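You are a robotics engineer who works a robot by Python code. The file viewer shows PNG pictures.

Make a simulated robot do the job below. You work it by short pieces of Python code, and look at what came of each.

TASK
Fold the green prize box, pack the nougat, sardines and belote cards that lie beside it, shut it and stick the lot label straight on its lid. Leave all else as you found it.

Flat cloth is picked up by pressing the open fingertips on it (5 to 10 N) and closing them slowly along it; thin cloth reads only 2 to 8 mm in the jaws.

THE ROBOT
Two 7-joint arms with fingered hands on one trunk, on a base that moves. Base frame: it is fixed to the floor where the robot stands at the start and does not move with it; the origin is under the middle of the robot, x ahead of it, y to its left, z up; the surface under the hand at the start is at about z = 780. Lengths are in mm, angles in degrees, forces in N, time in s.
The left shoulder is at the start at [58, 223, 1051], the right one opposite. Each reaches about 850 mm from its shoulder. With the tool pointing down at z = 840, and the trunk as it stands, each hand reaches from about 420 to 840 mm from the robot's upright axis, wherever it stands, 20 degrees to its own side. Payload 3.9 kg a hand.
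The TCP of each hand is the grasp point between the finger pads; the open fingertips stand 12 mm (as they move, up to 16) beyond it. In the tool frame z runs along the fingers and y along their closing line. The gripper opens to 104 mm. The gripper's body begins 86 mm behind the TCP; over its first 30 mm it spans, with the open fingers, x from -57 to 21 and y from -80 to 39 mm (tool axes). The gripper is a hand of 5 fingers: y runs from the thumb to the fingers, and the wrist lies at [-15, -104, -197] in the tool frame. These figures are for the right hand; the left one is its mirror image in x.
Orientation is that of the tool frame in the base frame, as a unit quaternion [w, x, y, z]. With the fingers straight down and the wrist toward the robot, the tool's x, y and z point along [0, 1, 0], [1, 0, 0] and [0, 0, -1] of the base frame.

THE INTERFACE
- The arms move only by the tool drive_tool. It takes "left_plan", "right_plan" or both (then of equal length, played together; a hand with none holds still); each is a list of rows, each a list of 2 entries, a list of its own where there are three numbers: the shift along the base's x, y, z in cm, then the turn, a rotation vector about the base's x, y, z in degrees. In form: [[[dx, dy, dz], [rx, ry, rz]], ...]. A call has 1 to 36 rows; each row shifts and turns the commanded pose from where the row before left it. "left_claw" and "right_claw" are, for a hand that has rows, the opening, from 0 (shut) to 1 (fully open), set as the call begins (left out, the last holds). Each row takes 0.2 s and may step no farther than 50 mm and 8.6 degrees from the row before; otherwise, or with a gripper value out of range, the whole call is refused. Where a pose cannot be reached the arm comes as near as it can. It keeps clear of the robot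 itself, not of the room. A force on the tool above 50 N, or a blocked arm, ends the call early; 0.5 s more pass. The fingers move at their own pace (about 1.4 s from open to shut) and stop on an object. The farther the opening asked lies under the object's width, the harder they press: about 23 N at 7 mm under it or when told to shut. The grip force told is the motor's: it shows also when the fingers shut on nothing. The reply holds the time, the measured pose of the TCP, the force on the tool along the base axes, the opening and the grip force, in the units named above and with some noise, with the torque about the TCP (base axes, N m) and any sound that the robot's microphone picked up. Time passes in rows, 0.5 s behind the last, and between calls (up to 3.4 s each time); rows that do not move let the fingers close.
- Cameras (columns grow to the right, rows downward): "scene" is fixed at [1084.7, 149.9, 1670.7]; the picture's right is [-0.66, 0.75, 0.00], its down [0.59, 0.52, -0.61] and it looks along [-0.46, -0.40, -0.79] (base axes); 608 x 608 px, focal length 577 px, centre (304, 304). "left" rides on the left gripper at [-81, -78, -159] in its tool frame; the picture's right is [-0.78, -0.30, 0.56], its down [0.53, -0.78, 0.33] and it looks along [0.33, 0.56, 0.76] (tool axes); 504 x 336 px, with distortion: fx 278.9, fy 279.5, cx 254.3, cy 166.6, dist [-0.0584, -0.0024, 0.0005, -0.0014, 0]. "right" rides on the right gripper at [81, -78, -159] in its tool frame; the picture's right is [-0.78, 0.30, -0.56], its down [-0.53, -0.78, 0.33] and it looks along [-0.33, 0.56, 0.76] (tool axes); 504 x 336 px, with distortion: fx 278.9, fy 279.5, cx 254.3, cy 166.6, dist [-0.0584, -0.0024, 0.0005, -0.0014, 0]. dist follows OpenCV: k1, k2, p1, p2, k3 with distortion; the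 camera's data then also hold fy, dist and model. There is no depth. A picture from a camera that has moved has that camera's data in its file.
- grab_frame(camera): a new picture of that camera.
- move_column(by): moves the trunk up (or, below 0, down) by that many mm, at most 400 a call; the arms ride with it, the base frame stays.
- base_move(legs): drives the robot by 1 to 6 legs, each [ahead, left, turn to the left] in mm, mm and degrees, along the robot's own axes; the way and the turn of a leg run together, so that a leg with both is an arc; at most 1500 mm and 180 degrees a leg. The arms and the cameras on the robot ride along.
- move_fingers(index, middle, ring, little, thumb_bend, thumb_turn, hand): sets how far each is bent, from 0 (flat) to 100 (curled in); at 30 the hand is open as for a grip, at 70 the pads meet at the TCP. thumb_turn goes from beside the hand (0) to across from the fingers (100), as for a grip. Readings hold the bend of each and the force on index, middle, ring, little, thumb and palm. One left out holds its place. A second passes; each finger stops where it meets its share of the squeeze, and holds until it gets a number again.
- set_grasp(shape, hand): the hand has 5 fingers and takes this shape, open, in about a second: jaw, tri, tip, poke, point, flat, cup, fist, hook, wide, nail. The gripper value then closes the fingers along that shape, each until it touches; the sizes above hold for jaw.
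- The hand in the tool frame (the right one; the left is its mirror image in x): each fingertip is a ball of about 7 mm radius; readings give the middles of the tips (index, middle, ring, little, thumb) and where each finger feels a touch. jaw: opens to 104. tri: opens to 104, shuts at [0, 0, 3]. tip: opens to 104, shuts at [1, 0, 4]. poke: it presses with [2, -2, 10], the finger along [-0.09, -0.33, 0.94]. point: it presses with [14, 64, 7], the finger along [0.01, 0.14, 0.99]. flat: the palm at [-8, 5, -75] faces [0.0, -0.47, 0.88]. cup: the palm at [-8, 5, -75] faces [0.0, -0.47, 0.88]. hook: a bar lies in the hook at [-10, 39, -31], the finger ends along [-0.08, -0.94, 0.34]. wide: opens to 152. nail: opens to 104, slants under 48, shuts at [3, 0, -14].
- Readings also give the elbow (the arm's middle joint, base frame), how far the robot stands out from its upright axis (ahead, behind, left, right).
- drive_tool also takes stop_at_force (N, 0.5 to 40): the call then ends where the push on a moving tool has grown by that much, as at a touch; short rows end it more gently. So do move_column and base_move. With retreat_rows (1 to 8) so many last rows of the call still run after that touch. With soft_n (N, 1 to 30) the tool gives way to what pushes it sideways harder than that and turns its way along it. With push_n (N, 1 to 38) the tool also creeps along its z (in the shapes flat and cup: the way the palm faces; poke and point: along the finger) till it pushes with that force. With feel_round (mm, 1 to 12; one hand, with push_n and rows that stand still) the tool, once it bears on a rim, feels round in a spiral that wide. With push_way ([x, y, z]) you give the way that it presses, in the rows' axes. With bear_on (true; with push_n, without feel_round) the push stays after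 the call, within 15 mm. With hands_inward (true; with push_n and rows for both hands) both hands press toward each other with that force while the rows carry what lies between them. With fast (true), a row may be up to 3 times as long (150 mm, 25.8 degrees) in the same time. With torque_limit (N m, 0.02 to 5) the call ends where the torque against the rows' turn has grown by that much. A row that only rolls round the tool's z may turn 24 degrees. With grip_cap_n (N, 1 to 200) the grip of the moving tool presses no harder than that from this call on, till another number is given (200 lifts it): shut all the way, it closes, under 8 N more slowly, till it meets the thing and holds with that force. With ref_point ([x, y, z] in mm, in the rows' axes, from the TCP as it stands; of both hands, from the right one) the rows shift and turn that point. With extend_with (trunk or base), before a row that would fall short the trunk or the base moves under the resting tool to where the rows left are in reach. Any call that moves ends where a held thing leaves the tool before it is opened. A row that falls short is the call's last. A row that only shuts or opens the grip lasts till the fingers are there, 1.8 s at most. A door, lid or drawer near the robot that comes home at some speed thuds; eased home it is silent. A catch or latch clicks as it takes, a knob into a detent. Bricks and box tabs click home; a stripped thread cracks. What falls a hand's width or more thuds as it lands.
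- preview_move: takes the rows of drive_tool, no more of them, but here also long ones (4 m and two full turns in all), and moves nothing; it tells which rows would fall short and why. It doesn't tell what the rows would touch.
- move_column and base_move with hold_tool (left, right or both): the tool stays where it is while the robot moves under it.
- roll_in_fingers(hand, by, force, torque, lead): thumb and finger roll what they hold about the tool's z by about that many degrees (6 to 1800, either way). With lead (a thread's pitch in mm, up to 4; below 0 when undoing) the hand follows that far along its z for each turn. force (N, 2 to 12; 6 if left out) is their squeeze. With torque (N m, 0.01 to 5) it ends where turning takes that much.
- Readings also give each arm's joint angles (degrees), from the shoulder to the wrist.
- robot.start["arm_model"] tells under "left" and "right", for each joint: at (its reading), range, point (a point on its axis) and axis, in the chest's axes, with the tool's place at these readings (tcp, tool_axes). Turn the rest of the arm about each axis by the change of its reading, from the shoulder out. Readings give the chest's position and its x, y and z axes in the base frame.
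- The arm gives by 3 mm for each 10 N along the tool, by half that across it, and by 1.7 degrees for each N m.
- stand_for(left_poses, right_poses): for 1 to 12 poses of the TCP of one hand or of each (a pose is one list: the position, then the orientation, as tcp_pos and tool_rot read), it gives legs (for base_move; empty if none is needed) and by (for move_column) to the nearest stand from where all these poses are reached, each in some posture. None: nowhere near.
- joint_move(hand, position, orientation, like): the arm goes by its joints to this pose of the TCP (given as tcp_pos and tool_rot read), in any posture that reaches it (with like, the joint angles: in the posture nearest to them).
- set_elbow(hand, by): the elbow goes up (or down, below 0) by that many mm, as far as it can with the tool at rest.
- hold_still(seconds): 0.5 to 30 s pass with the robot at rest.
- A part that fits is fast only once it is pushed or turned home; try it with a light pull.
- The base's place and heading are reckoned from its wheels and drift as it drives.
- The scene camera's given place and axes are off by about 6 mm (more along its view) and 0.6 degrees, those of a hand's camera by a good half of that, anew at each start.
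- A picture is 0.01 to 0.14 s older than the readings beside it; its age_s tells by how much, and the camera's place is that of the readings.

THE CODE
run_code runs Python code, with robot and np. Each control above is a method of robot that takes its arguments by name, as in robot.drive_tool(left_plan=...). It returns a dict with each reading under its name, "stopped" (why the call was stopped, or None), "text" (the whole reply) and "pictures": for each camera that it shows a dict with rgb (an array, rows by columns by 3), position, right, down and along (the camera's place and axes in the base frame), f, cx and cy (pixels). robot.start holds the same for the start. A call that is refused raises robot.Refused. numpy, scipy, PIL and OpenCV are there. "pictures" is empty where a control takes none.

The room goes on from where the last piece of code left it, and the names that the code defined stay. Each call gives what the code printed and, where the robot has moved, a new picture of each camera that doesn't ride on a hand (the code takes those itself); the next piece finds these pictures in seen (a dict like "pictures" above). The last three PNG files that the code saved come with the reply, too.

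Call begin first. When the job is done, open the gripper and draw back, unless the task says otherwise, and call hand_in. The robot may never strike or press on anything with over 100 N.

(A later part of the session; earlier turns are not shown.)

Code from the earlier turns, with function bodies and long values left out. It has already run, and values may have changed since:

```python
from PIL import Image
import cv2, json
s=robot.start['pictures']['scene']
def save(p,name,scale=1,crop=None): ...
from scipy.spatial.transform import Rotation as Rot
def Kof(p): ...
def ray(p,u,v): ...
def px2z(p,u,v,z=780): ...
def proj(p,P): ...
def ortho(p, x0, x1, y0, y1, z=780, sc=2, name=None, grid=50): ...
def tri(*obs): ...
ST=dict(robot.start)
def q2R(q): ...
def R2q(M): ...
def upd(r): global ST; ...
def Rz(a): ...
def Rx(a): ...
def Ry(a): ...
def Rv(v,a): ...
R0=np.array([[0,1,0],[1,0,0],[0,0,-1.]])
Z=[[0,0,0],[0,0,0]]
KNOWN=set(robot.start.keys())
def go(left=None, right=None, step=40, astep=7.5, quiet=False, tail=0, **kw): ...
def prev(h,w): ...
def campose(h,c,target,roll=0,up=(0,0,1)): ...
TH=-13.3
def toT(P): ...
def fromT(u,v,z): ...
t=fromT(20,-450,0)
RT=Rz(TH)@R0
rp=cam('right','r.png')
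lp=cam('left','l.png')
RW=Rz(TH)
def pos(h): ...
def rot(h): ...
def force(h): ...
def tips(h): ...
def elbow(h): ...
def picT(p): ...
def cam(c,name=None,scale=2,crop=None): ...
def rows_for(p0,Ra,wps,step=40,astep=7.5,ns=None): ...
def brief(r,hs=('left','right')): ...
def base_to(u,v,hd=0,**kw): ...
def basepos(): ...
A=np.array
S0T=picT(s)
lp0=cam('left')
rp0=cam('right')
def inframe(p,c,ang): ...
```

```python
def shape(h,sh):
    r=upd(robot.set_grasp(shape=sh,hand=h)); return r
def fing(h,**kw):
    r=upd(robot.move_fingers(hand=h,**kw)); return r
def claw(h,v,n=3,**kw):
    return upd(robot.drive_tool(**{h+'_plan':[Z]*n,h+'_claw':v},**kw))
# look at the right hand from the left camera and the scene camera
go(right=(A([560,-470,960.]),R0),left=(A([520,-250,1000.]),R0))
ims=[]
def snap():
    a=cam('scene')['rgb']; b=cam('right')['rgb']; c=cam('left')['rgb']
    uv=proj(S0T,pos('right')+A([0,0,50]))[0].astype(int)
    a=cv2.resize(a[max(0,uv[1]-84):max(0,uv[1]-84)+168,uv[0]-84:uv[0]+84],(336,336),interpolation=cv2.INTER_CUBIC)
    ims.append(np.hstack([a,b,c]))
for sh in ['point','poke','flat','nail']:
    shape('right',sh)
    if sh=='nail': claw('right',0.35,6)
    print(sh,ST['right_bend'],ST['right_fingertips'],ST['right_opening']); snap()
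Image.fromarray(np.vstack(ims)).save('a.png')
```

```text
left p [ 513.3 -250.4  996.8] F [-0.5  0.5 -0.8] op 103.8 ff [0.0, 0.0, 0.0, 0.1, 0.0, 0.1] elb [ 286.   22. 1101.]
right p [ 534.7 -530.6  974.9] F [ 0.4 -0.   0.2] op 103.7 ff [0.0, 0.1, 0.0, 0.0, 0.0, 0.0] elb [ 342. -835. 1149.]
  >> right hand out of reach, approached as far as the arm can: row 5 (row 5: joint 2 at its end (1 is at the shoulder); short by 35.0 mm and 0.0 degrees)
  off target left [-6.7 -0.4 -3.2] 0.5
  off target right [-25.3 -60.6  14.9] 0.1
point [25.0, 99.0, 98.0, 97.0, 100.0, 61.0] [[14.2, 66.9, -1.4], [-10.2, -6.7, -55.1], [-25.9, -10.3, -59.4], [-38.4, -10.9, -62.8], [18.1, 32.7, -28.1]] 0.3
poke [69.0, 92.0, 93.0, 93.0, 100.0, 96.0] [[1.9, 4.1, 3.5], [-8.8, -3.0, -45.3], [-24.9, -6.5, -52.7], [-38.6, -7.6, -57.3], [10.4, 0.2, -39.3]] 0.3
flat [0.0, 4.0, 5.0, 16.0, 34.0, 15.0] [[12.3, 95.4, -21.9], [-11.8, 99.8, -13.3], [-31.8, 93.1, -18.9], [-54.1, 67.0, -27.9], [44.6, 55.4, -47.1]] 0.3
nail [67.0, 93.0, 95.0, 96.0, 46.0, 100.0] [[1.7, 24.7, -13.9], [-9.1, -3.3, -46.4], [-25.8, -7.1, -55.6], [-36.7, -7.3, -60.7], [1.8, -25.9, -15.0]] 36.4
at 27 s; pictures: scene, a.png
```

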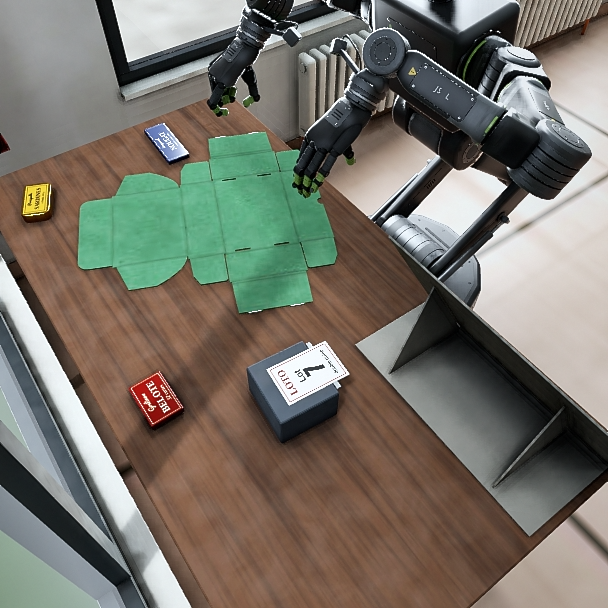

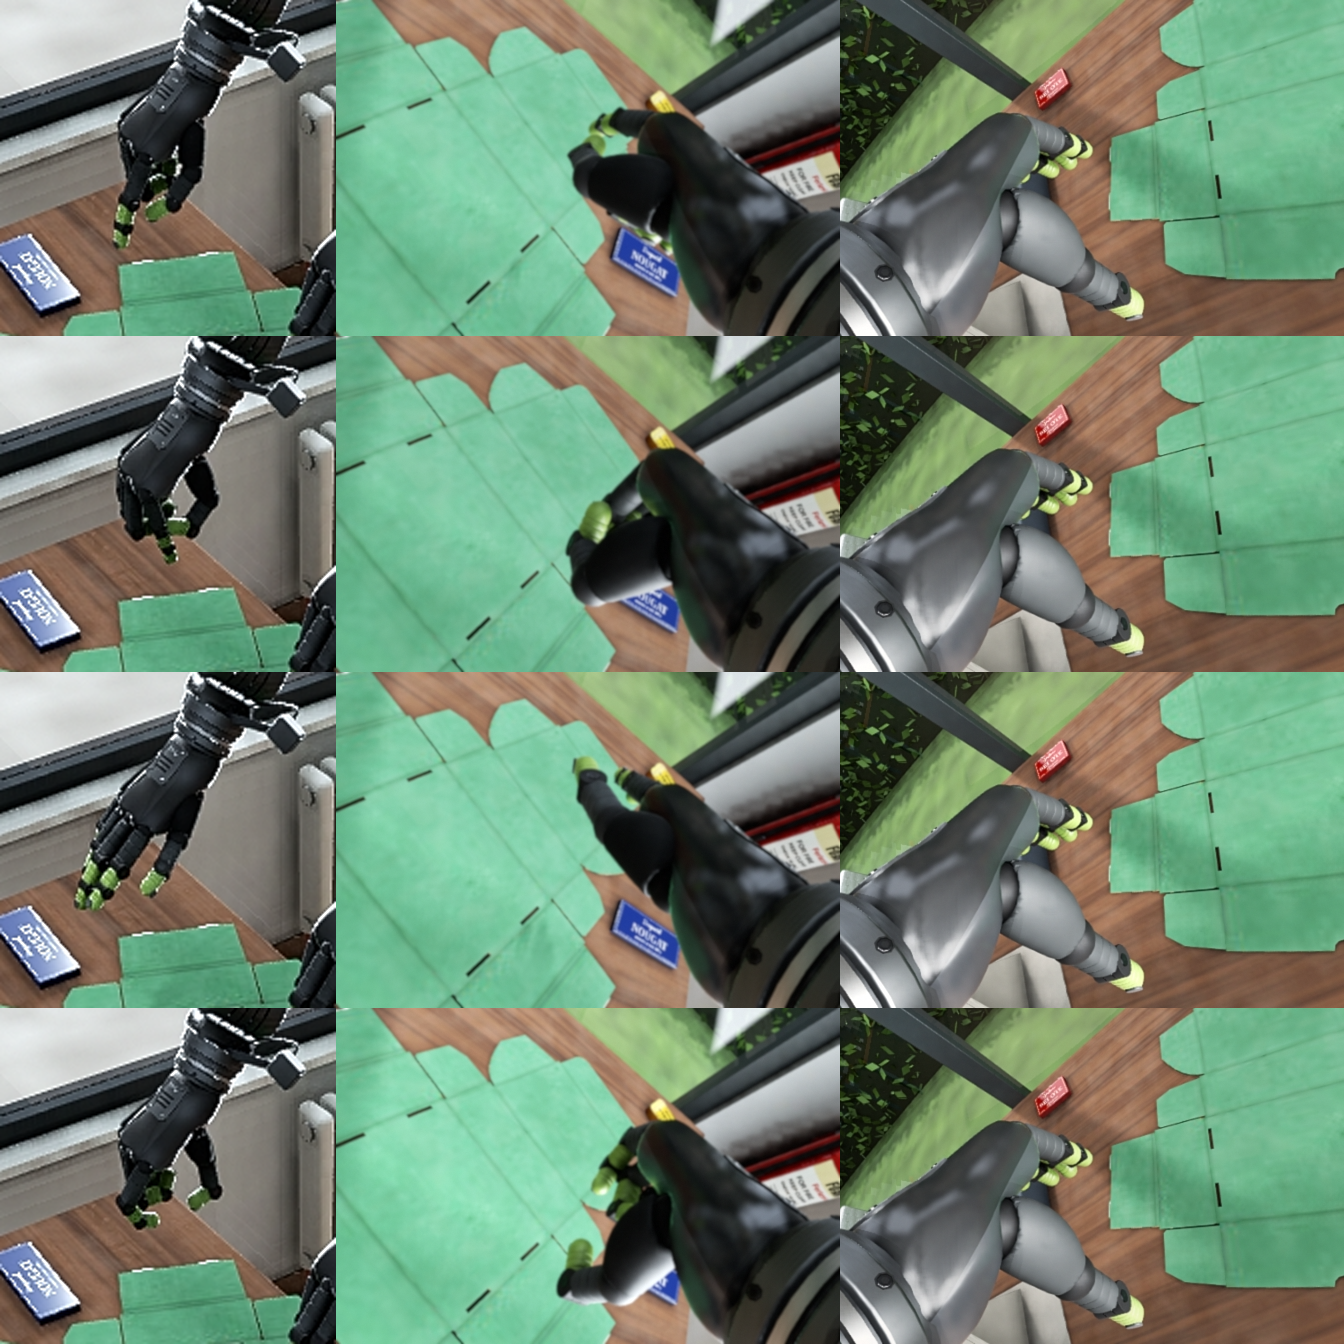

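```python
def jm(h,p,R,like=None):
    kw={} if like is None else dict(like=[float(x) for x in like])
    r=upd(robot.joint_move(hand=h,position=(RW@A(p,float)).tolist(),orientation=R2q(RW@R),**kw)); brief(r,[h]); print(ST[h+'_joint angles']); return r
def col(by,**kw):
    r=upd(robot.move_column(by=by,**kw)); brief(r); print('chest',RW.T@A(ST['chest position']),ST['trunk travel left (down, up)']); return r
shape('right','jaw')
col(80)
print(ST['left_joint angles'])
jm('right',[520,-650,1070],R0,like=ST['left_joint angles'])
AM=robot.start['arm_model']
def FK(h,q):
    m=AM[h]; Rm=np.eye(3); t=np.zeros(3); pts=[]; axs=[]
    for i in range(7):
        p=Rm@A(m['point'][i])+t; ax=Rm@A(m['axis'][i]); pts.append(p); axs.append(ax)
        Q=Rv(ax,q[i]-m['at'][i]); Rm=Q@Rm; t=Q@(t-p)+p
    return Rm@A(m['tcp'])+t, Rm@A(m['tool_axes']).T, A(pts), A(axs)
def chest(): return RW.T@A(ST['chest position']), RW.T@A(ST['chest axes']).T
for h in ('left','right'):
    p,Rm,pts,_=FK(h,ST[h+'_joint angles']); c,C=chest(); print(C@p+c,pos(h),C@pts[3]+c,elbow(h))
```

```text
left p [ 515.5 -251.2 1078.3] F [-0.3  0.  -0.1] op 103.8 ff [0.1, 0.1, 0.0, 0.0, 0.1, 0.0] elb [ 294.   -7. 1114.]
right p [ 518.  -531.5 1092.3] F [ 0.8 -0.5 -0.2] op 98.7 ff [0.0, 0.1, 0.0, 0.0, 0.1, 0.0] elb [ 302. -836. 1257.]
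  >> the right hand was carried 17.0 mm aside
chest [  11.4 -447.5 1135.7] [-251.0, 140.0]
[86.9, 44.4, -52.9, 111.9, 62.4, -103.5, 54.2]
right p [ 520.8 -650.6 1070.8] F [-0.5  0.3  0.1] op 98.7 ff [0.0, 0.1, 0.0, 0.0, 0.0, 0.1] elb [ 289. -891. 1108.]
[85.1, 45.2, -52.6, 111.0, 61.8, -101.2, 52.5]
[ 512.9 -249.2 1078. ] [ 514.3 -250.9 1078.6] [ 294.5   -5.4 1113.6] [ 294.1   -7.1 1114.3]
[ 519.5 -648.8 1069.9] [ 520.8 -650.6 1070.8] [ 288.8 -890.1 1109.7] [ 289.2 -891.3 1107.9]
at 35 s; pictures: scene
```

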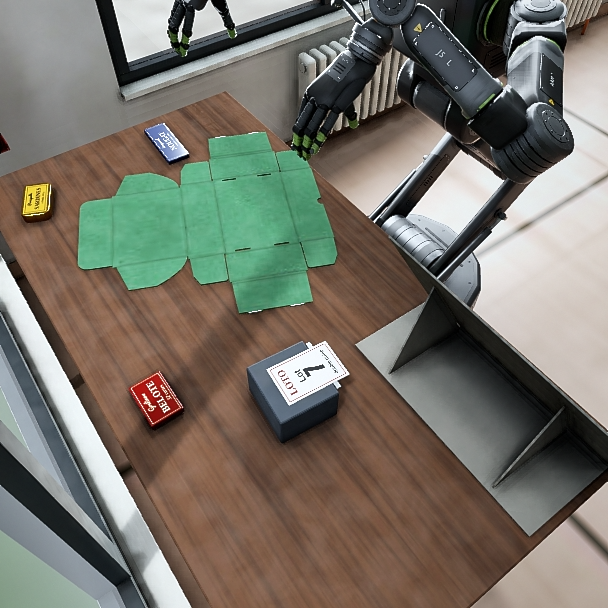

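```python
for b in (0,15,30,50,70,85,100):
    fing('right',index=b,middle=b,ring=b,little=b,thumb_bend=0,thumb_turn=100 if b<70 else 0); print(b,ST['right_bend'],ST['right_fingertips'])
fing('right',index=0,middle=0,ring=0,little=0)
for tb,tt in ((0,100),(30,100),(50,100),(70,100),(100,100),(0,50),(50,50),(100,50),(0,0),(50,0),(100,0)):
    fing('right',thumb_bend=tb,thumb_turn=tt); print(tb,tt,ST['right_bend'][4:],ST['right_fingertips'][4])
shape('right','jaw')
base_to(-70,-430,0)
```

```text
0 [19.0, 7.0, 0.0, 0.0, 4.0, 99.0] [[9.7, 73.0, -3.8], [-10.9, 98.5, -12.9], [-33.3, 98.5, -23.5], [-52.5, 74.9, -35.7], [1.9, -77.4, -8.2]]
15 [15.0, 15.0, 15.0, 15.0, 1.0, 99.0] [[9.8, 78.6, -8.0], [-10.7, 85.6, -3.0], [-30.5, 79.1, -9.3], [-47.6, 67.6, -26.6], [3.0, -77.5, -7.6]]
30 [30.0, 30.0, 30.0, 31.0, 0.0, 99.0] [[5.7, 58.8, 3.5], [-11.0, 59.8, 3.8], [-29.0, 59.7, -0.4], [-42.5, 57.0, -18.5], [3.0, -77.5, -7.6]]
50 [49.0, 50.0, 50.0, 50.0, 0.0, 99.0] [[5.9, 33.8, 4.3], [-11.4, 32.9, 3.0], [-27.5, 32.8, 2.1], [-43.4, 37.0, -12.1], [3.0, -77.5, -7.6]]
70 [70.0, 70.0, 69.0, 70.0, 0.0, 72.0] [[5.1, 7.8, 4.2], [-11.0, 7.2, 3.6], [-28.8, 8.6, 0.2], [-43.3, 9.9, -12.3], [43.8, -78.5, -15.1]]
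85 [77.0, 81.0, 80.0, 79.0, 1.0, 36.0] [[5.1, -9.3, -7.6], [-10.0, -12.1, -16.7], [-24.5, -13.8, -18.6], [-35.2, -9.1, -25.5], [86.2, -67.3, -46.4]]
100 [86.0, 92.0, 91.0, 89.0, 2.0, 8.0] [[3.9, -17.5, -26.5], [-8.9, -18.2, -42.9], [-22.3, -23.0, -46.6], [-32.8, -19.0, -43.9], [106.2, -49.1, -80.5]]
0 100 [13.0, 50.0] [69.5, -69.8, -25.8]
30 100 [30.0, 95.0] [2.3, -60.6, 2.6]
50 100 [32.0, 100.0] [-1.8, -48.9, 4.5]
70 100 [32.0, 100.0] [-2.7, -18.5, 6.6]
100 100 [78.0, 85.0] [5.1, 16.1, -4.4]
0 50 [14.0, 41.0] [72.8, -65.3, -27.2]
50 50 [32.0, 57.0] [69.6, -47.0, -17.8]
100 50 [90.0, 32.0] [44.0, 25.5, -21.5]
0 0 [11.0, 7.0] [107.4, -45.3, -81.0]
50 0 [40.0, 10.0] [100.7, -4.4, -72.8]
100 0 [100.0, 8.0] [44.3, 44.5, -55.1]
left p [ 424.7 -232.1 1078.9] F [ 1.4 -0.6 -0.1] op 103.8 ff [0.1, 0.1, 0.0, 0.0, 0.0, 0.1] elb [ 203.   13. 1118.]
right p [ 430.9 -632.  1068.8] F [-0.6 -0.2  1.4] op 100.5 ff [0.0, 0.1, 0.0, 0.0, 0.1, 0.1] elb [ 198. -871. 1110.]
(array([ -71.9, -428.1]), -0.4)
at 63 s; pictures: scene
```

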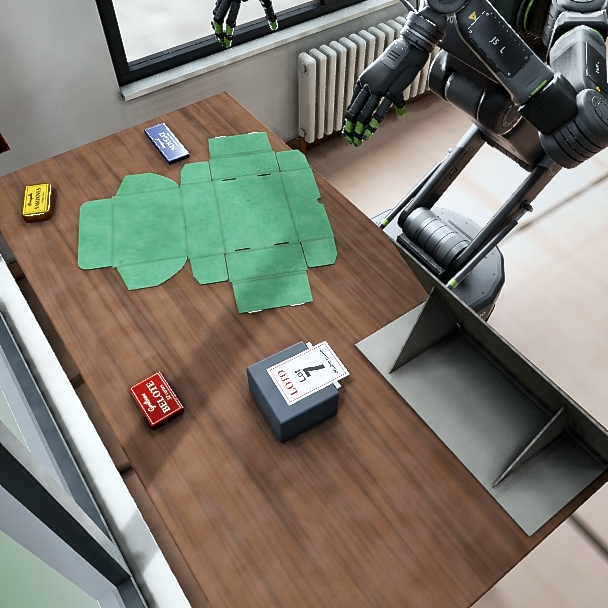

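```python
ZT=780.
BOX=dict(c=[562.,-445.],ang=-23.7,front=0,back=0,lid=0,tuck=0,eFL=0,eFR=0,eBL=0,eBR=0,sL=0,sR=0,r1L=0,r1R=0,r2L=0,r2R=0,fL=0,fR=0)
def Th(pt,ax,ang):
    M=np.eye(4); M[:3,:3]=Rv(ax,ang); M[:3,3]=A(pt,float)-M[:3,:3]@A(pt,float); return M
def frames(B):
    T=np.eye(4); T[:3,:3]=Rz(B['ang']); T[:3,3]=[B['c'][0],B['c'][1],ZT+1]
    F={'base':T}
    F['front']=T@Th([-79,0,0],[0,1,0],B['front'])
    F['back']=T@Th([79,0,0],[0,-1,0],B['back'])
    F['lid']=F['back']@Th([156,0,0],[0,-1,0],B['lid'])
    F['tuck']=F['lid']@Th([310,0,0],[0,-1,0],B['tuck'])
    for n,sg in (('L',1),('R',-1)):
        F['eF'+n]=F['front']@Th([0,118*sg,0],[sg,0,0],B['eF'+n])
        F['eB'+n]=F['back']@Th([0,118*sg,0],[sg,0,0],B['eB'+n])
        F['s'+n]=T@Th([0,120*sg,0],[sg,0,0],B['s'+n])
        F['r1'+n]=F['s'+n]@Th([0,197*sg,0],[sg,0,0],B['r1'+n])
        F['r2'+n]=F['r1'+n]@Th([0,204*sg,0],[sg,0,0],B['r2'+n])
        F['f'+n]=F['lid']@Th([0,109.5*sg,0],[sg,0,0],B['f'+n])
    return F
POLY={'base':[(-79,-120),(79,-120),(79,120),(-79,120)],
 'front':[(-79,-118),(-155,-118),(-155,-10),(-145,0),(-155,10),(-155,118),(-79,118)],
 'back':[(79,-118),(156,-118),(156,118),(79,118)],
 'lid':[(156,-109.5),(310,-109.5),(310,109.5),(156,109.5)],
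 'tuck':[(310,-105),(362,-104),(376,-98),(381,-85),(381,85),(376,98),(362,104),(310,105)]}
for n,sg in (('L',1),('R',-1)):
    m=lambda L:[(a,b*sg) for a,b in L]
    POLY['eF'+n]=m([(-82,118),(-83,193),(-138,193),(-151,168),(-154,118)])
    POLY['eB'+n]=m([(82,118),(83,193),(138,193),(151,168),(154,118)])
    POLY['s'+n]=m([(-80,120),(80,120),(80,197),(-80,197)])
    POLY['r1'+n]=m([(-77,197),(77,197),(76,204),(-76,204)])
    POLY['r2'+n]=m([(-76,204),(76,204),(73,280),(-73,280)])
    POLY['f'+n]=m([(159,109.5),(165,131),(180,151),(200,166),(223,178),(280,178),(303,109.5)])
def bp(panel,a,b,n=0,B=None):
    return (frames(B or BOX)[panel]@A([a,b,n,1.]))[:3]
def overlay(p,B=None,name=None,scale=2,crop=None,only=None,col=(255,0,255)):
    B=B or BOX; F=frames(B); im=p['rgb']; ox=oy=0
    if crop: im=im[crop[1]:crop[3],crop[0]:crop[2]]; ox,oy=crop[:2]
    im=cv2.resize(np.ascontiguousarray(im),None,fx=scale,fy=scale,interpolation=cv2.INTER_CUBIC)
    for k,pl in POLY.items():
        if only and k not in only: continue
        P=A([(F[k]@A([a,b,0,1.]))[:3] for a,b in pl+pl[:1]])
        Q=np.vstack([np.linspace(P[i],P[i+1],max(2,int(np.linalg.norm(P[i+1]-P[i])/5))) for i in range(len(P)-1)])
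        uv=(proj(p,Q)-[ox,oy]+.5)*scale-.5
        for x in uv:
            if abs(x).max()<5000: cv2.circle(im,(int(round(x[0])),int(round(x[1]))),1,col,-1)
    if name: Image.fromarray(im).save(name)
    return im
go(right=(A([590,-480,880.]),Rz(-12)@R0),left=(A([480,-170,1050.]),R0))
rp=cam('right'); lp=cam('left')
overlay(rp,name='r.png'); overlay(lp,name='l.png'); overlay(cam('scene'),name='s.png',scale=3,crop=(50,80,400,350)); None
```

```text
left p [ 478.8 -170.1 1050.2] F [ 0.2 -0.3  0.8] op 103.8 ff [0.0, 0.1, 0.0, 0.0, 0.0, 0.1] elb [ 183.   28. 1102.]
right p [ 587.8 -478.4  880.6] F [ 0.4  0.5 -0.2] op 100.6 ff [0.0, 0.0, 0.0, 0.1, 0.0, 0.1] elb [ 267. -686. 1046.]
at 65 s; pictures: scene, r.png, l.png, s.png
```

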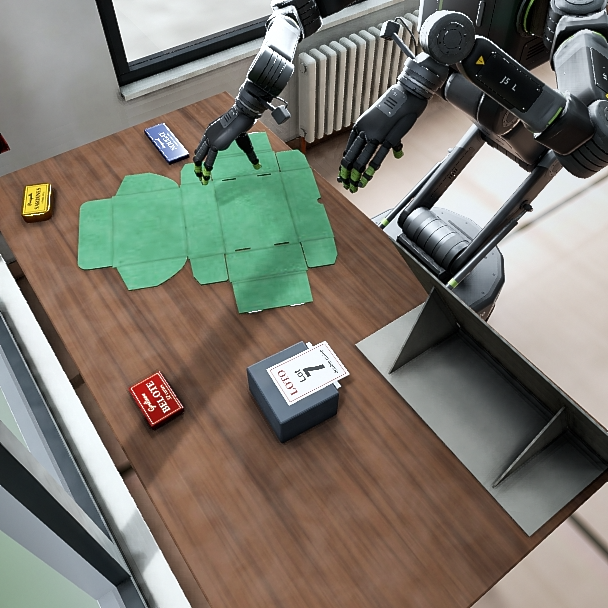

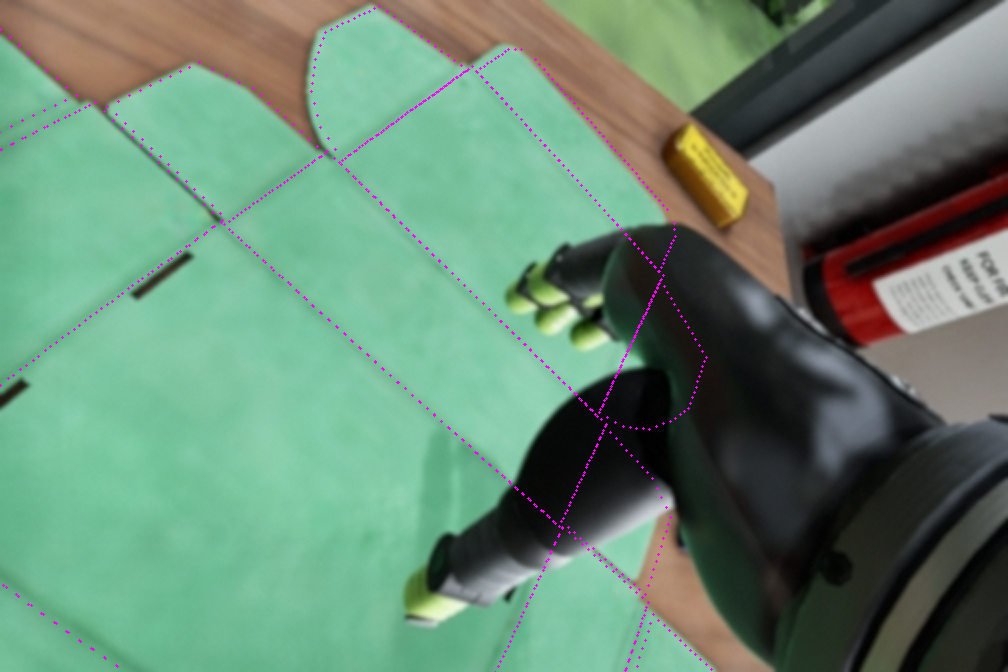

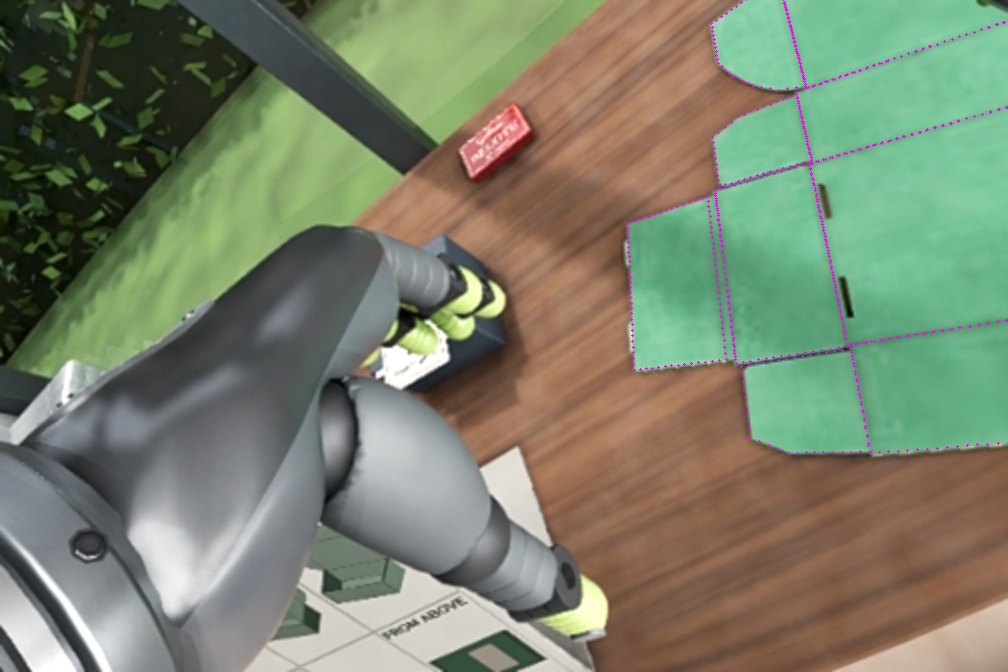

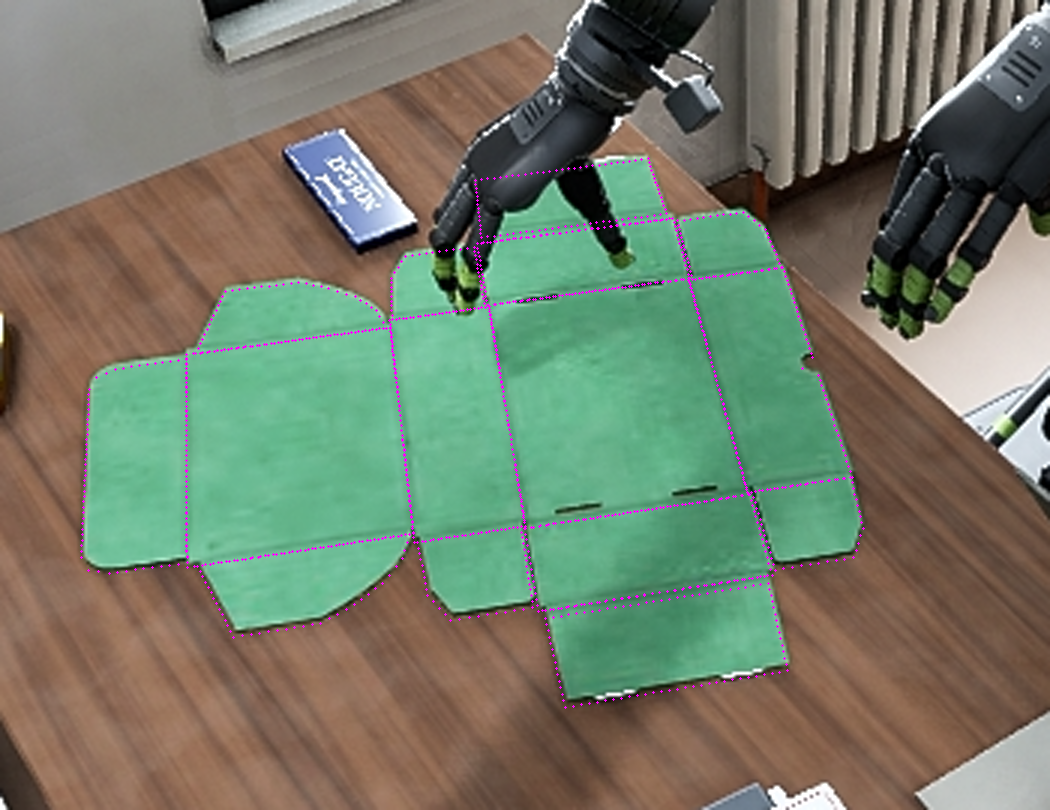

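```python
def rel(h,d,rv=(0,0,0),n=None,step=10,tail=0,quiet=False,**kw):
    d=A(d,float); rv=A(rv,float)
    if n is None: n=max(1,int(np.ceil(max(np.linalg.norm(d)/step,np.linalg.norm(rv)/5))))
    rows=[[(RW@d/n/10).tolist(),(RW@rv/n).tolist()]]*n+[Z]*tail
    for k in ('ref_point','push_way'):
        if k in kw: kw[k]=(RW@A(kw[k],float)).tolist()
    r=upd(robot.drive_tool(**{h+'_plan':rows},**kw))
    if not quiet: brief(r,[h])
    return r
go(right=(A([605,-465,812.]),Rz(-18)@R0),right_claw=1.0,tail=2)
r=rel('right',[0,0,-30],step=3,stop_at_force=3)
print(tips('right'))
r=upd(robot.hold_still(seconds=0.7)); brief(r); print(tips('right')); print(r['text'])
```

```text
right p [ 606.6 -465.6  812.5] F [ 0.  -0.2  0.3] op 100.6 ff [0.0, 0.0, 0.0, 0.1, 0.0, 0.0] elb [ 266. -643. 1024.]
  >> left_mean force: [0.01, -0.14, 0.06]
  >> right_mean force: [0.61, -0.19, -0.68]
right p [ 606.4 -466.3  794.5] F [0.1 0.5 1.4] op 101.2 ff [0.0, 0.5, 0.0, 0.0, 0.0, 0.1] elb [ 262. -639. 1018.]
STOPPED: stopped in row 8 (right hand): the force on the tool changed by as much as was asked; the commanded pose now lies on the row's line, as far along as the tool got
  >> right_touch: [-, [-10.0, 62.4, 12.2], -, -, -]
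  >> stopped in row 8 (right hand): the force on the tool changed by as much as was asked; the commanded pose now lies on the row's line, as far along as the tool got
[[ 663.7 -478.4  790.9]
 [ 659.8 -494.3  790.3]
 [ 655.2 -510.3  793.9]
 [ 647.4 -525.3  813.1]
 [ 550.1 -447.9  792. ]]
left p [ 479.  -169.6 1049.9] F [0.8 0.1 0.4] op 103.8 ff [0.0, 0.0, 0.1, 0.0, 0.0, 0.0] elb [ 183.   28. 1102.]
right p [ 606.5 -466.5  794.4] F [ 0.2 -0.5  0.3] op 101.3 ff [0.1, 0.6, 0.1, 0.0, 0.0, 0.1] elb [ 262. -639. 1018.]
  >> left_mean force: [0.14, 0.18, -0.16]
  >> right_mean force: [0.25, -0.18, 0.66]
  >> right_touch: [-, [-9.7, 61.6, 11.2], -, -, -]
[[ 663.7 -478.6  790.8]
 [ 659.9 -494.5  790.2]
 [ 655.2 -510.5  793.8]
 [ 647.4 -525.5  813. ]
 [ 550.1 -448.1  791.9]]
time_s: 68.7
left_tcp_pos: [427.1, -275.2, 1049.9]
left_tool_rot: [0.001, 0.784, 0.621, -0.002]
left_wrist_force: [0.8, -0.1, 0.4]
left_mean force: [0.14, 0.18, -0.16]
left_wrist_torque: [0.01, 0.01, -0.05]
left_opening: 103.8
left_grip_force: 0.1
left_shape: jaw
left_bend: [30.0, 30.0, 30.0, 30.0, 30.0, 97.0]
left_finger forces: [0.0, 0.0, 0.1, 0.0, 0.0, 0.0]
left_fingertips: [[-5.3, 57.5, 2.9], [10.2, 58.9, 4.5], [28.5, 59.7, -0.5], [42.8, 57.0, -19.5], [-0.2, -59.5, 2.7]]
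left_joint angles: [82.1, 48.8, -52.2, 100.8, 60.0, -92.8, 41.1]
left_elbow: [184.2, -14.8, 1102.5]
right_tcp_pos: [482.9, -593.5, 794.4]
right_tool_rot: [-0.001, 0.871, 0.491, 0.003]
right_wrist_force: [0.1, -0.5, 0.3]
right_mean force: [0.25, -0.18, 0.66]
right_wrist_torque: [0.0, 0.0, -0.02]
right_opening: 101.3
right_grip_force: 0.1
right_shape: jaw
right_bend: [31.0, 30.0, 30.0, 31.0, 30.0, 97.0]
right_finger forces: [0.1, 0.6, 0.1, 0.0, 0.0, 0.1]
right_fingertips: [[6.0, 58.2, 3.7], [-10.3, 59.4, 4.2], [-26.9, 59.9, 0.5], [-43.5, 57.1, -18.8], [0.2, -59.3, 2.4]]
right_touch: [-, [-9.7, 61.6, 11.2], -, -, -]
right_joint angles: [71.8, 0.8, -70.5, 45.8, 27.6, -69.7, 66.6]
right_elbow: [108.2, -681.8, 1018.5]
trunk travel left (down, up): [-253.0, 138.0]
robot x, y, heading: [-168.4, -400.2, -13.7]
stands out: [751.0, 391.0, 540.0, 286.0]
chest position: [-176.7, -396.7, 1137.6]
chest axes: [[0.9699, -0.2324, -0.0723], [0.2329, 0.9725, -0.0014], [0.0707, -0.0155, 0.9974]]
at 69 s; pictures: scene
```

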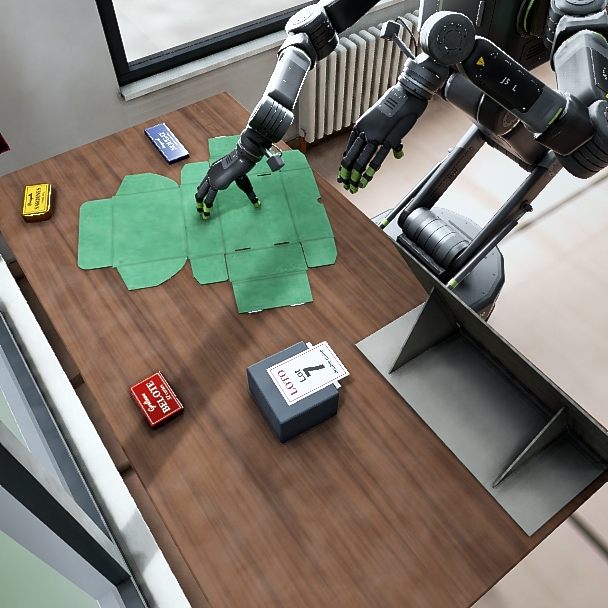

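```python
KNOWN|={'left_mean force','right_mean force'}
r=rel('right',[0,0,0],rv=Rz(-18)@A([0,-0.8,0]),n=5,push_n=8)
print(tips('right'))
p0=pos('right'); R_0=rot('right')
r=rel('right',[504-p0[0],-422-p0[1],0],rv=[0,0,23.7],n=20,push_n=8,tail=1)
rel('right',[0,0,60],step=20)
BOX.update(c=[455,-420],ang=0)
rp=cam('right'); lp=cam('left')
overlay(rp,name='r.png'); overlay(lp,name='l.png'); overlay(cam('scene'),name='s.png',scale=3,crop=(50,80,400,350)); None
```

```text
right p [ 607.  -465.8  791.9] F [-1.  -0.4  8.5] op 95.1 ff [0.0, 6.7, 0.1, 0.0, 1.3, 0.1] elb [ 260. -637. 1014.]
  >> right_touch: [-, [-9.8, 61.3, 10.3], -, -, [0.5, -60.9, 8.0]]
[[ 664.4 -478.   789.8]
 [ 660.5 -493.9  789.3]
 [ 655.8 -509.8  792.9]
 [ 647.5 -524.7  812.1]
 [ 549.6 -447.3  789.6]]
right p [ 505.7 -422.9  792.7] F [ 3.9 -0.2  8.2] op 92.2 ff [0.0, 1.1, 0.0, 0.0, 7.4, 0.0] elb [ 239. -710.  982.]
  >> right_touch: [-, [-12.1, 61.8, 11.8], -, -, [2.6, -56.2, 9.9]]
right p [ 501.5 -423.2  848.9] F [ 0.3  0.6 -0.1] op 95.7 ff [0.0, 0.1, 0.1, 0.0, 0.0, 0.0] elb [ 247. -715.  998.]
at 77 s; pictures: scene, r.png, l.png, s.png
```

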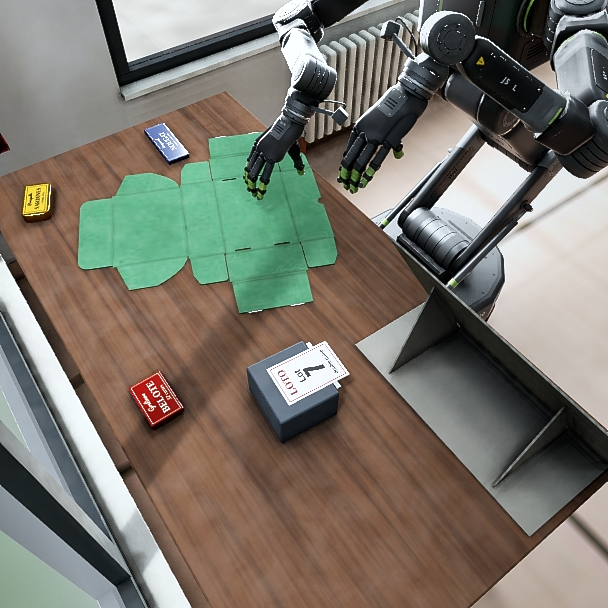

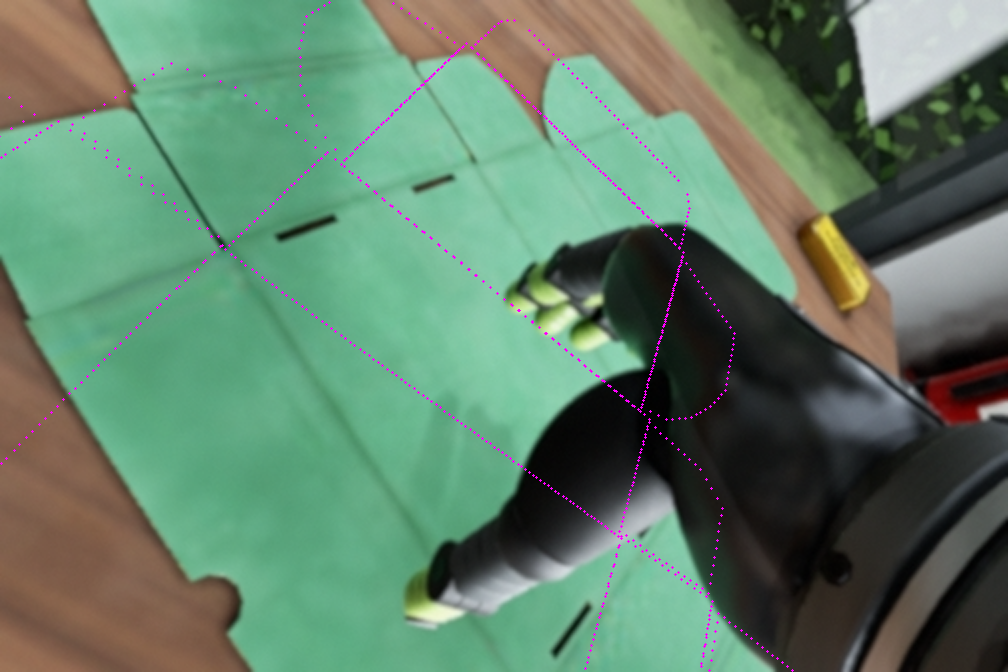

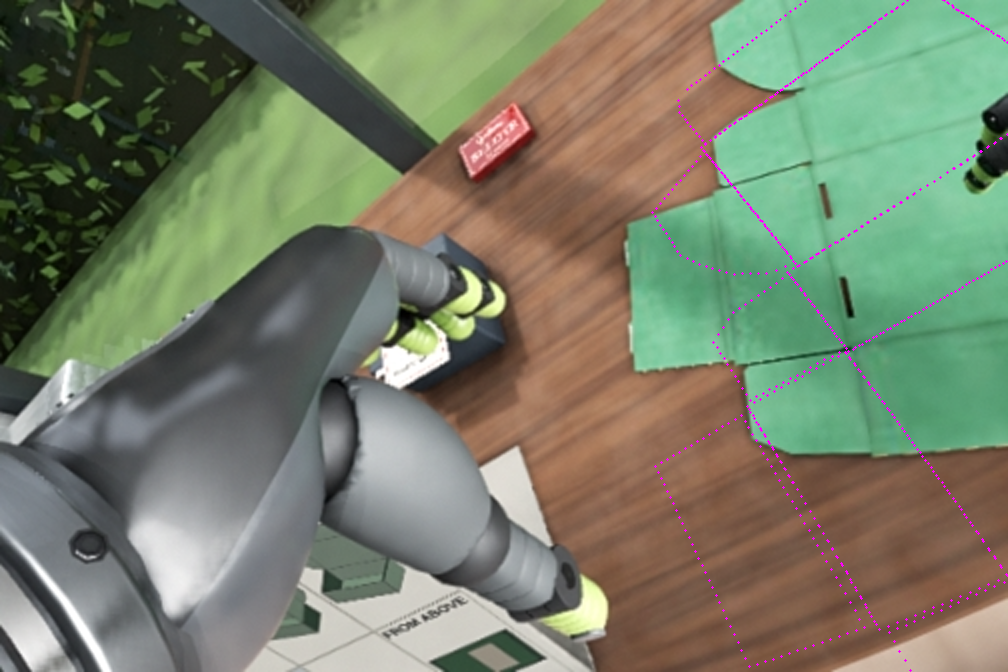

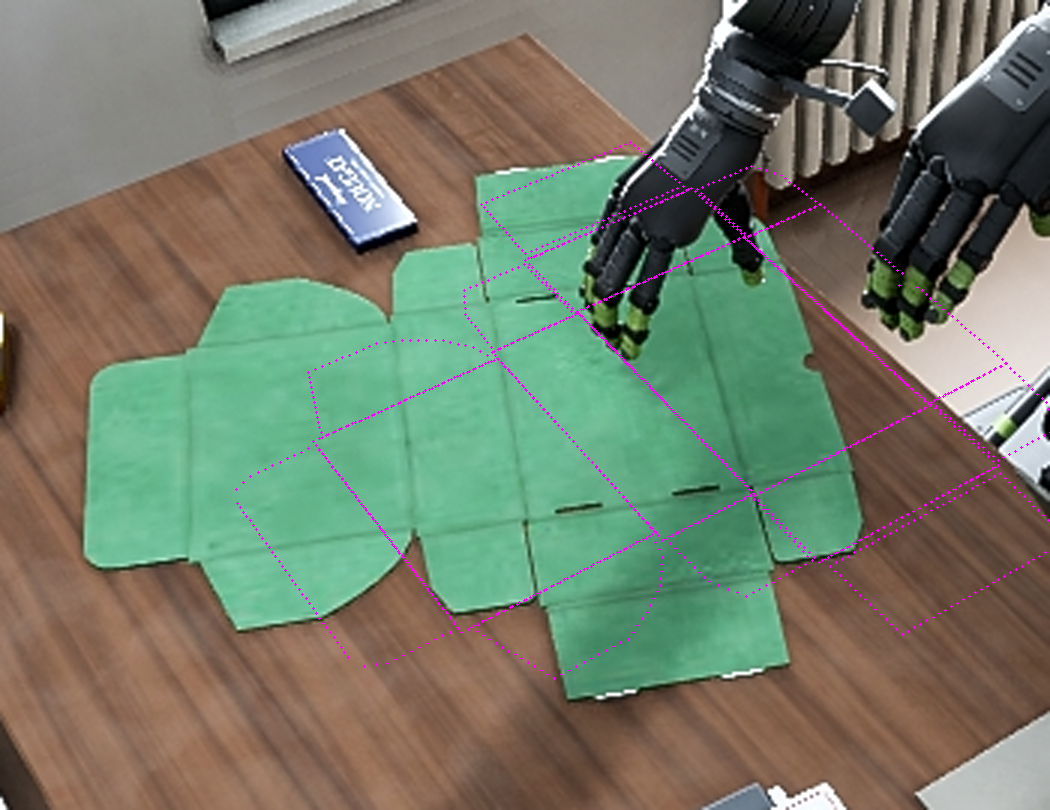

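```python
BOX.update(c=[562,-445],ang=-23.7)
shape('right','wide'); claw('right',1.0,4); print(ST['right_fingertips'],ST['right_bend'])
go(right=(A([595,-459,812.]),Rz(-20)@R0),tail=2)
r=rel('right',[0,0,-45],step=3,stop_at_force=3)
r=rel('right',[0,0,0],n=5,push_n=8); print(tips('right'))
r=rel('right',[-20,4,0],rv=[0,0,4],n=5,push_n=8,tail=1)
overlay(cam('left'),name='l.png'); overlay(cam('right'),name='r.png'); None
```

```text
[[5.8, 82.0, -15.5], [-11.3, 83.1, -13.3], [-27.6, 83.5, -17.1], [-45.6, 74.9, -34.3], [0.3, -83.1, -15.5]] [14.0, 16.0, 13.0, 2.0, 0.0, 100.0]
right p [ 595.  -457.8  812.2] F [-0.2 -0.3 -0.2] op 152.0 ff [0.0, 0.1, 0.0, 0.0, 0.0, 0.0] elb [ 262. -639. 1020.]
right p [ 596.4 -457.6  775.9] F [-0.4  0.   1.6] op 152.1 ff [0.0, 1.1, 0.0, 0.0, 0.3, 0.0] elb [ 254. -627. 1003.]
STOPPED: stopped in row 15 (right hand): the force on the tool changed by as much as was asked; the commanded pose now lies on the row's line, as far along as the tool got
  >> right_touch: [-, [-8.3, 87.1, -7.3], -, -, [-0.2, -83.5, -8.5]]
  >> stopped in row 15 (right hand): the force on the tool changed by as much as was asked; the commanded pose now lies on the row's line, as far along as the tool got
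right p [ 596.1 -457.5  775.4] F [-0.3  0.4  7.8] op 152.1 ff [0.0, 5.1, 0.1, 0.0, 2.8, 0.1] elb [ 255. -626. 1004.]
  >> right_touch: [-, [-9.5, 87.8, -7.8], -, -, [-0.4, -83.8, -9.7]]
[[ 675.2 -479.3  791.8]
 [ 671.4 -496.1  790.2]
 [ 665.5 -511.2  793.6]
 [ 653.7 -525.3  813.6]
 [ 516.3 -429.6  789.9]]
right p [ 577.6 -454.8  774.5] F [ 3.  -1.1  8.5] op 152.1 ff [0.1, 4.9, 0.0, 0.0, 3.8, 0.0] elb [ 253. -648.  993.]
  >> right_touch: [-, [-9.3, 87.3, -6.8], -, -, [0.4, -84.2, -8.4]]
at 88 s; pictures: scene, l.png, r.png
```

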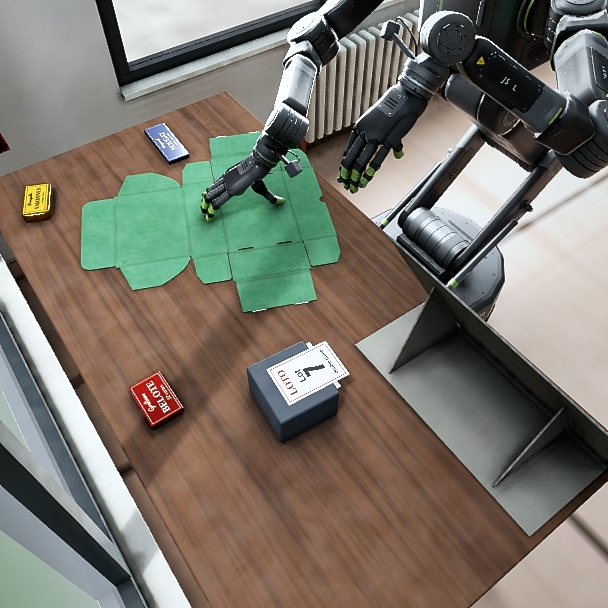

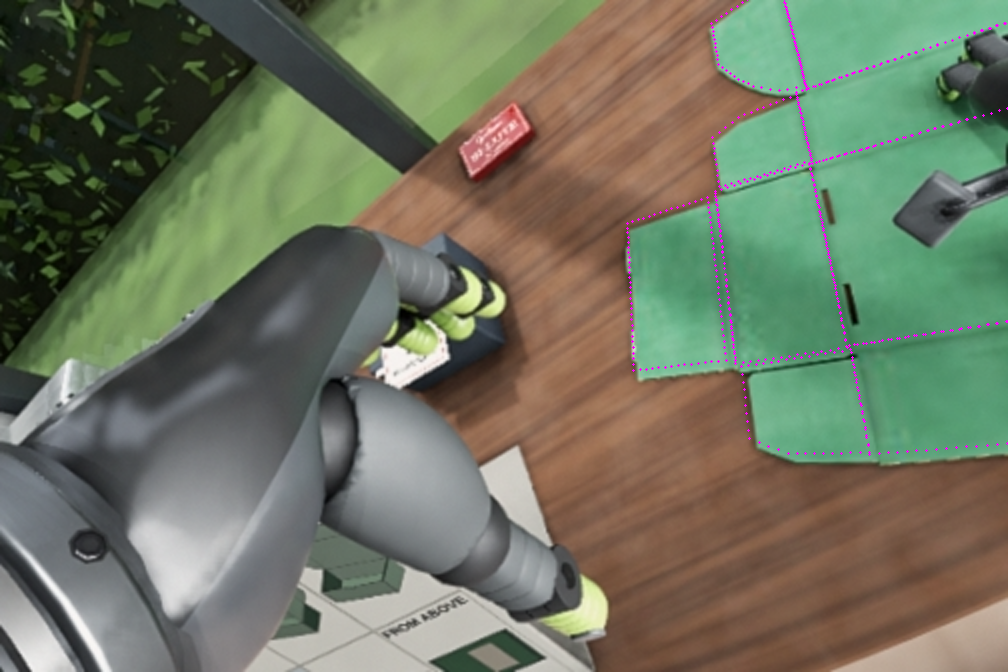

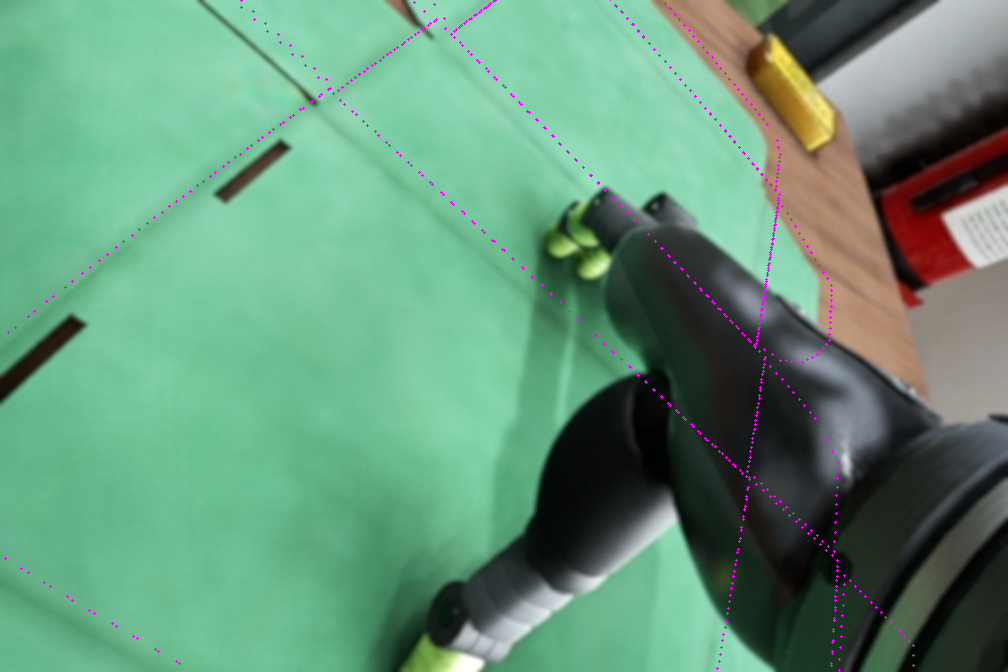

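```python
rel('right',[0,0,60],step=20)
BOX.update(c=[554,-443],ang=-23.7)
shape('right','flat'); shape('left','flat'); 
print(ST['left_fingertips'],ST['right_fingertips'])
def tcp_for(tip_tool,P,R): return A(P,float)-R@A(tip_tool,float)
Rf=Rz(-14)@Ry(-10)@R0
print(Rf[:,2])
PL=bp('base',40,130); PR=bp('base',40,-130); print(PL,PR)
PL[2]=PR[2]=815
go(left=(tcp_for(ST['left_fingertips'][1],PL,Rf),Rf),right=(tcp_for(ST['right_fingertips'][1],PR,Rf),Rf),tail=2)
print(tips('left')); print(tips('right'))
```

```text
right p [ 575.7 -453.1  831.4] F [ 0.4  0.9 -0.3] op 151.8 ff [0.0, 0.0, 0.1, 0.0, 0.0, 0.0] elb [ 259. -659. 1012.]
[[-10.2, 92.4, -20.7], [11.5, 100.7, -13.4], [32.1, 91.2, -17.4], [52.9, 70.6, -29.2], [-45.9, 52.3, -45.1]] [[12.2, 96.1, -23.6], [-11.3, 105.6, -18.9], [-33.2, 98.4, -24.7], [-53.8, 75.2, -37.1], [39.8, 57.0, -47.7]]
[ 0.2 -0.  -1. ]
[ 642.9 -340.   781. ] [ 538.4 -578.1  781. ]
left p [ 544.9 -325.8  785.8] F [-0.3  0.1 -0.3] op 0.0 ff [0.0, 0.0, 0.0, 0.1, 0.0, 0.0] elb [199. -63. 967.]
right p [ 440.5 -544.5  778.9] F [ 0.6 -0.5  0.5] op 96.0 ff [0.0, 0.0, 0.0, 0.1, 0.0, 0.0] elb [ 179. -803.  950.]
  off target right [-2.9 -1.7  0.9] 0.4
[[ 630.6 -357.9  825.9]
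 [ 645.4 -340.1  823.2]
 [ 641.  -316.2  826.1]
 [ 622.1 -288.9  831. ]
 [ 580.5 -374.9  841.3]]
[[ 531.5 -554.3  818.4]
 [ 535.7 -579.5  815.4]
 [ 522.7 -598.9  819.8]
 [ 493.5 -613.   828.1]
 [ 496.7 -517.4  835.6]]
at 94 s; pictures: scene
```

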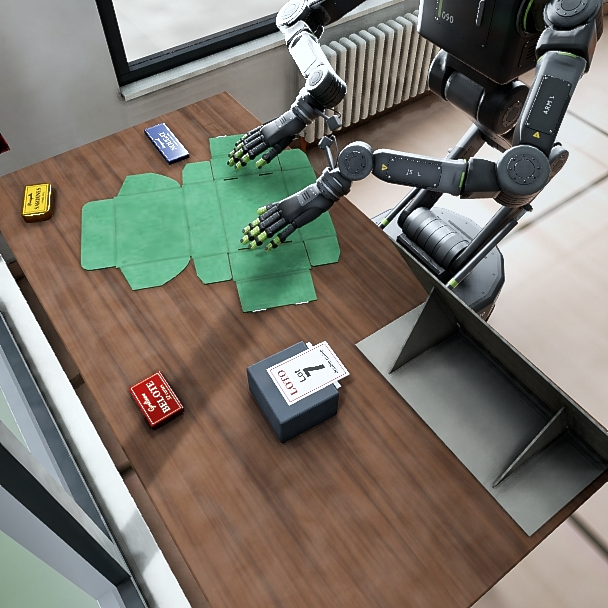

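```python
for h in ('left','right'):
    rel(h,[0,0,-(tips(h)[:,2].min()-798)],step=15,quiet=True)
    rel(h,[0,0,-16],step=2,stop_at_force=2.5); print(tips(h)[:,2])
def drag(hs,c1,a1,n=12,F=6,frac=1.0):
    c0=A(BOX['c']+[0.]); a0=BOX['ang']; c1=c0+(A(list(c1)+[0.])-c0)*frac; a1=a0+(a1-a0)*frac
    P={}
    for h in hs:
        p0=pos(h); Ra=rot(h); w=[]
        for i in range(1,n+1):
            t=i/n; M=Rz((a1-a0)*t); w.append((c0+(c1-c0)*t+M@(p0-c0),M@Ra))
        P[h+'_plan']=[Z]*3+rows_for(p0,Ra,w,ns=[1]*n)[0]+[Z]
    r=upd(robot.drive_tool(**P,push_n=F,push_way=[0,0,-1])); brief(r,hs)
    BOX.update(c=c1[:2].tolist(),ang=a1); return r
drag(['left','right'],(455,-420),0,n=6,frac=0.3)
overlay(cam('scene'),name='s.png',scale=3,crop=(50,80,400,350)); overlay(cam('left'),name='l.png'); None
```

```text
left p [ 546.4 -326.8  748.8] F [ 0.2 -0.8  1.1] op 96.0 ff [0.2, 1.0, 0.0, 0.0, 0.0, 0.1] elb [198. -70. 954.]
STOPPED: stopped in row 8 (left hand): the force on the tool changed by as much as was asked; the commanded pose now lies on the row's line, as far along as the tool got
  >> left_touch: [-, [9.9, 105.4, -14.2], -, -, -]
  >> stopped in row 8 (left hand): the force on the tool changed by as much as was asked; the commanded pose now lies on the row's line, as far along as the tool got
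[789.5 788.3 789.6 794.2 804.5]
right p [ 441.7 -544.5  749.7] F [-1.4 -0.1  0.9] op 96.0 ff [0.0, 1.7, 0.0, 0.0, 0.1, 0.0] elb [ 174. -800.  940.]
STOPPED: stopped in row 8 (right hand): the force on the tool changed by as much as was asked; the commanded pose now lies on the row's line, as far along as the tool got
  >> left_touch: [-, [9.6, 104.8, -14.5], -, -, -]
  >> right_touch: [-, [-10.1, 107.8, -15.0], -, -, -]
  >> stopped in row 8 (right hand): the force on the tool changed by as much as was asked; the commanded pose now lies on the row's line, as far along as the tool got
[790.5 789.1 791.6 799.4 806.5]
left p [ 503.  -322.9  746.2] F [ 3.3 -0.4  4.8] op 0.0 ff [0.6, 4.3, 0.6, 0.0, 0.0, 0.0] elb [170. -54. 932.]
right p [ 426.  -551.2  747. ] F [ 0.1 -2.   6.7] op 0.0 ff [0.3, 6.5, 0.3, 0.0, 0.0, 0.0] elb [ 158. -824.  943.]
  >> left_touch: [[-12.2, 94.2, -19.1], [10.0, 105.7, -16.1], [31.3, 96.3, -18.6], -, -]
  >> right_touch: [-, [-11.0, 105.7, -16.5], [-33.4, 97.0, -18.5], -, -]
at 103 s; pictures: scene, s.png, l.png
```

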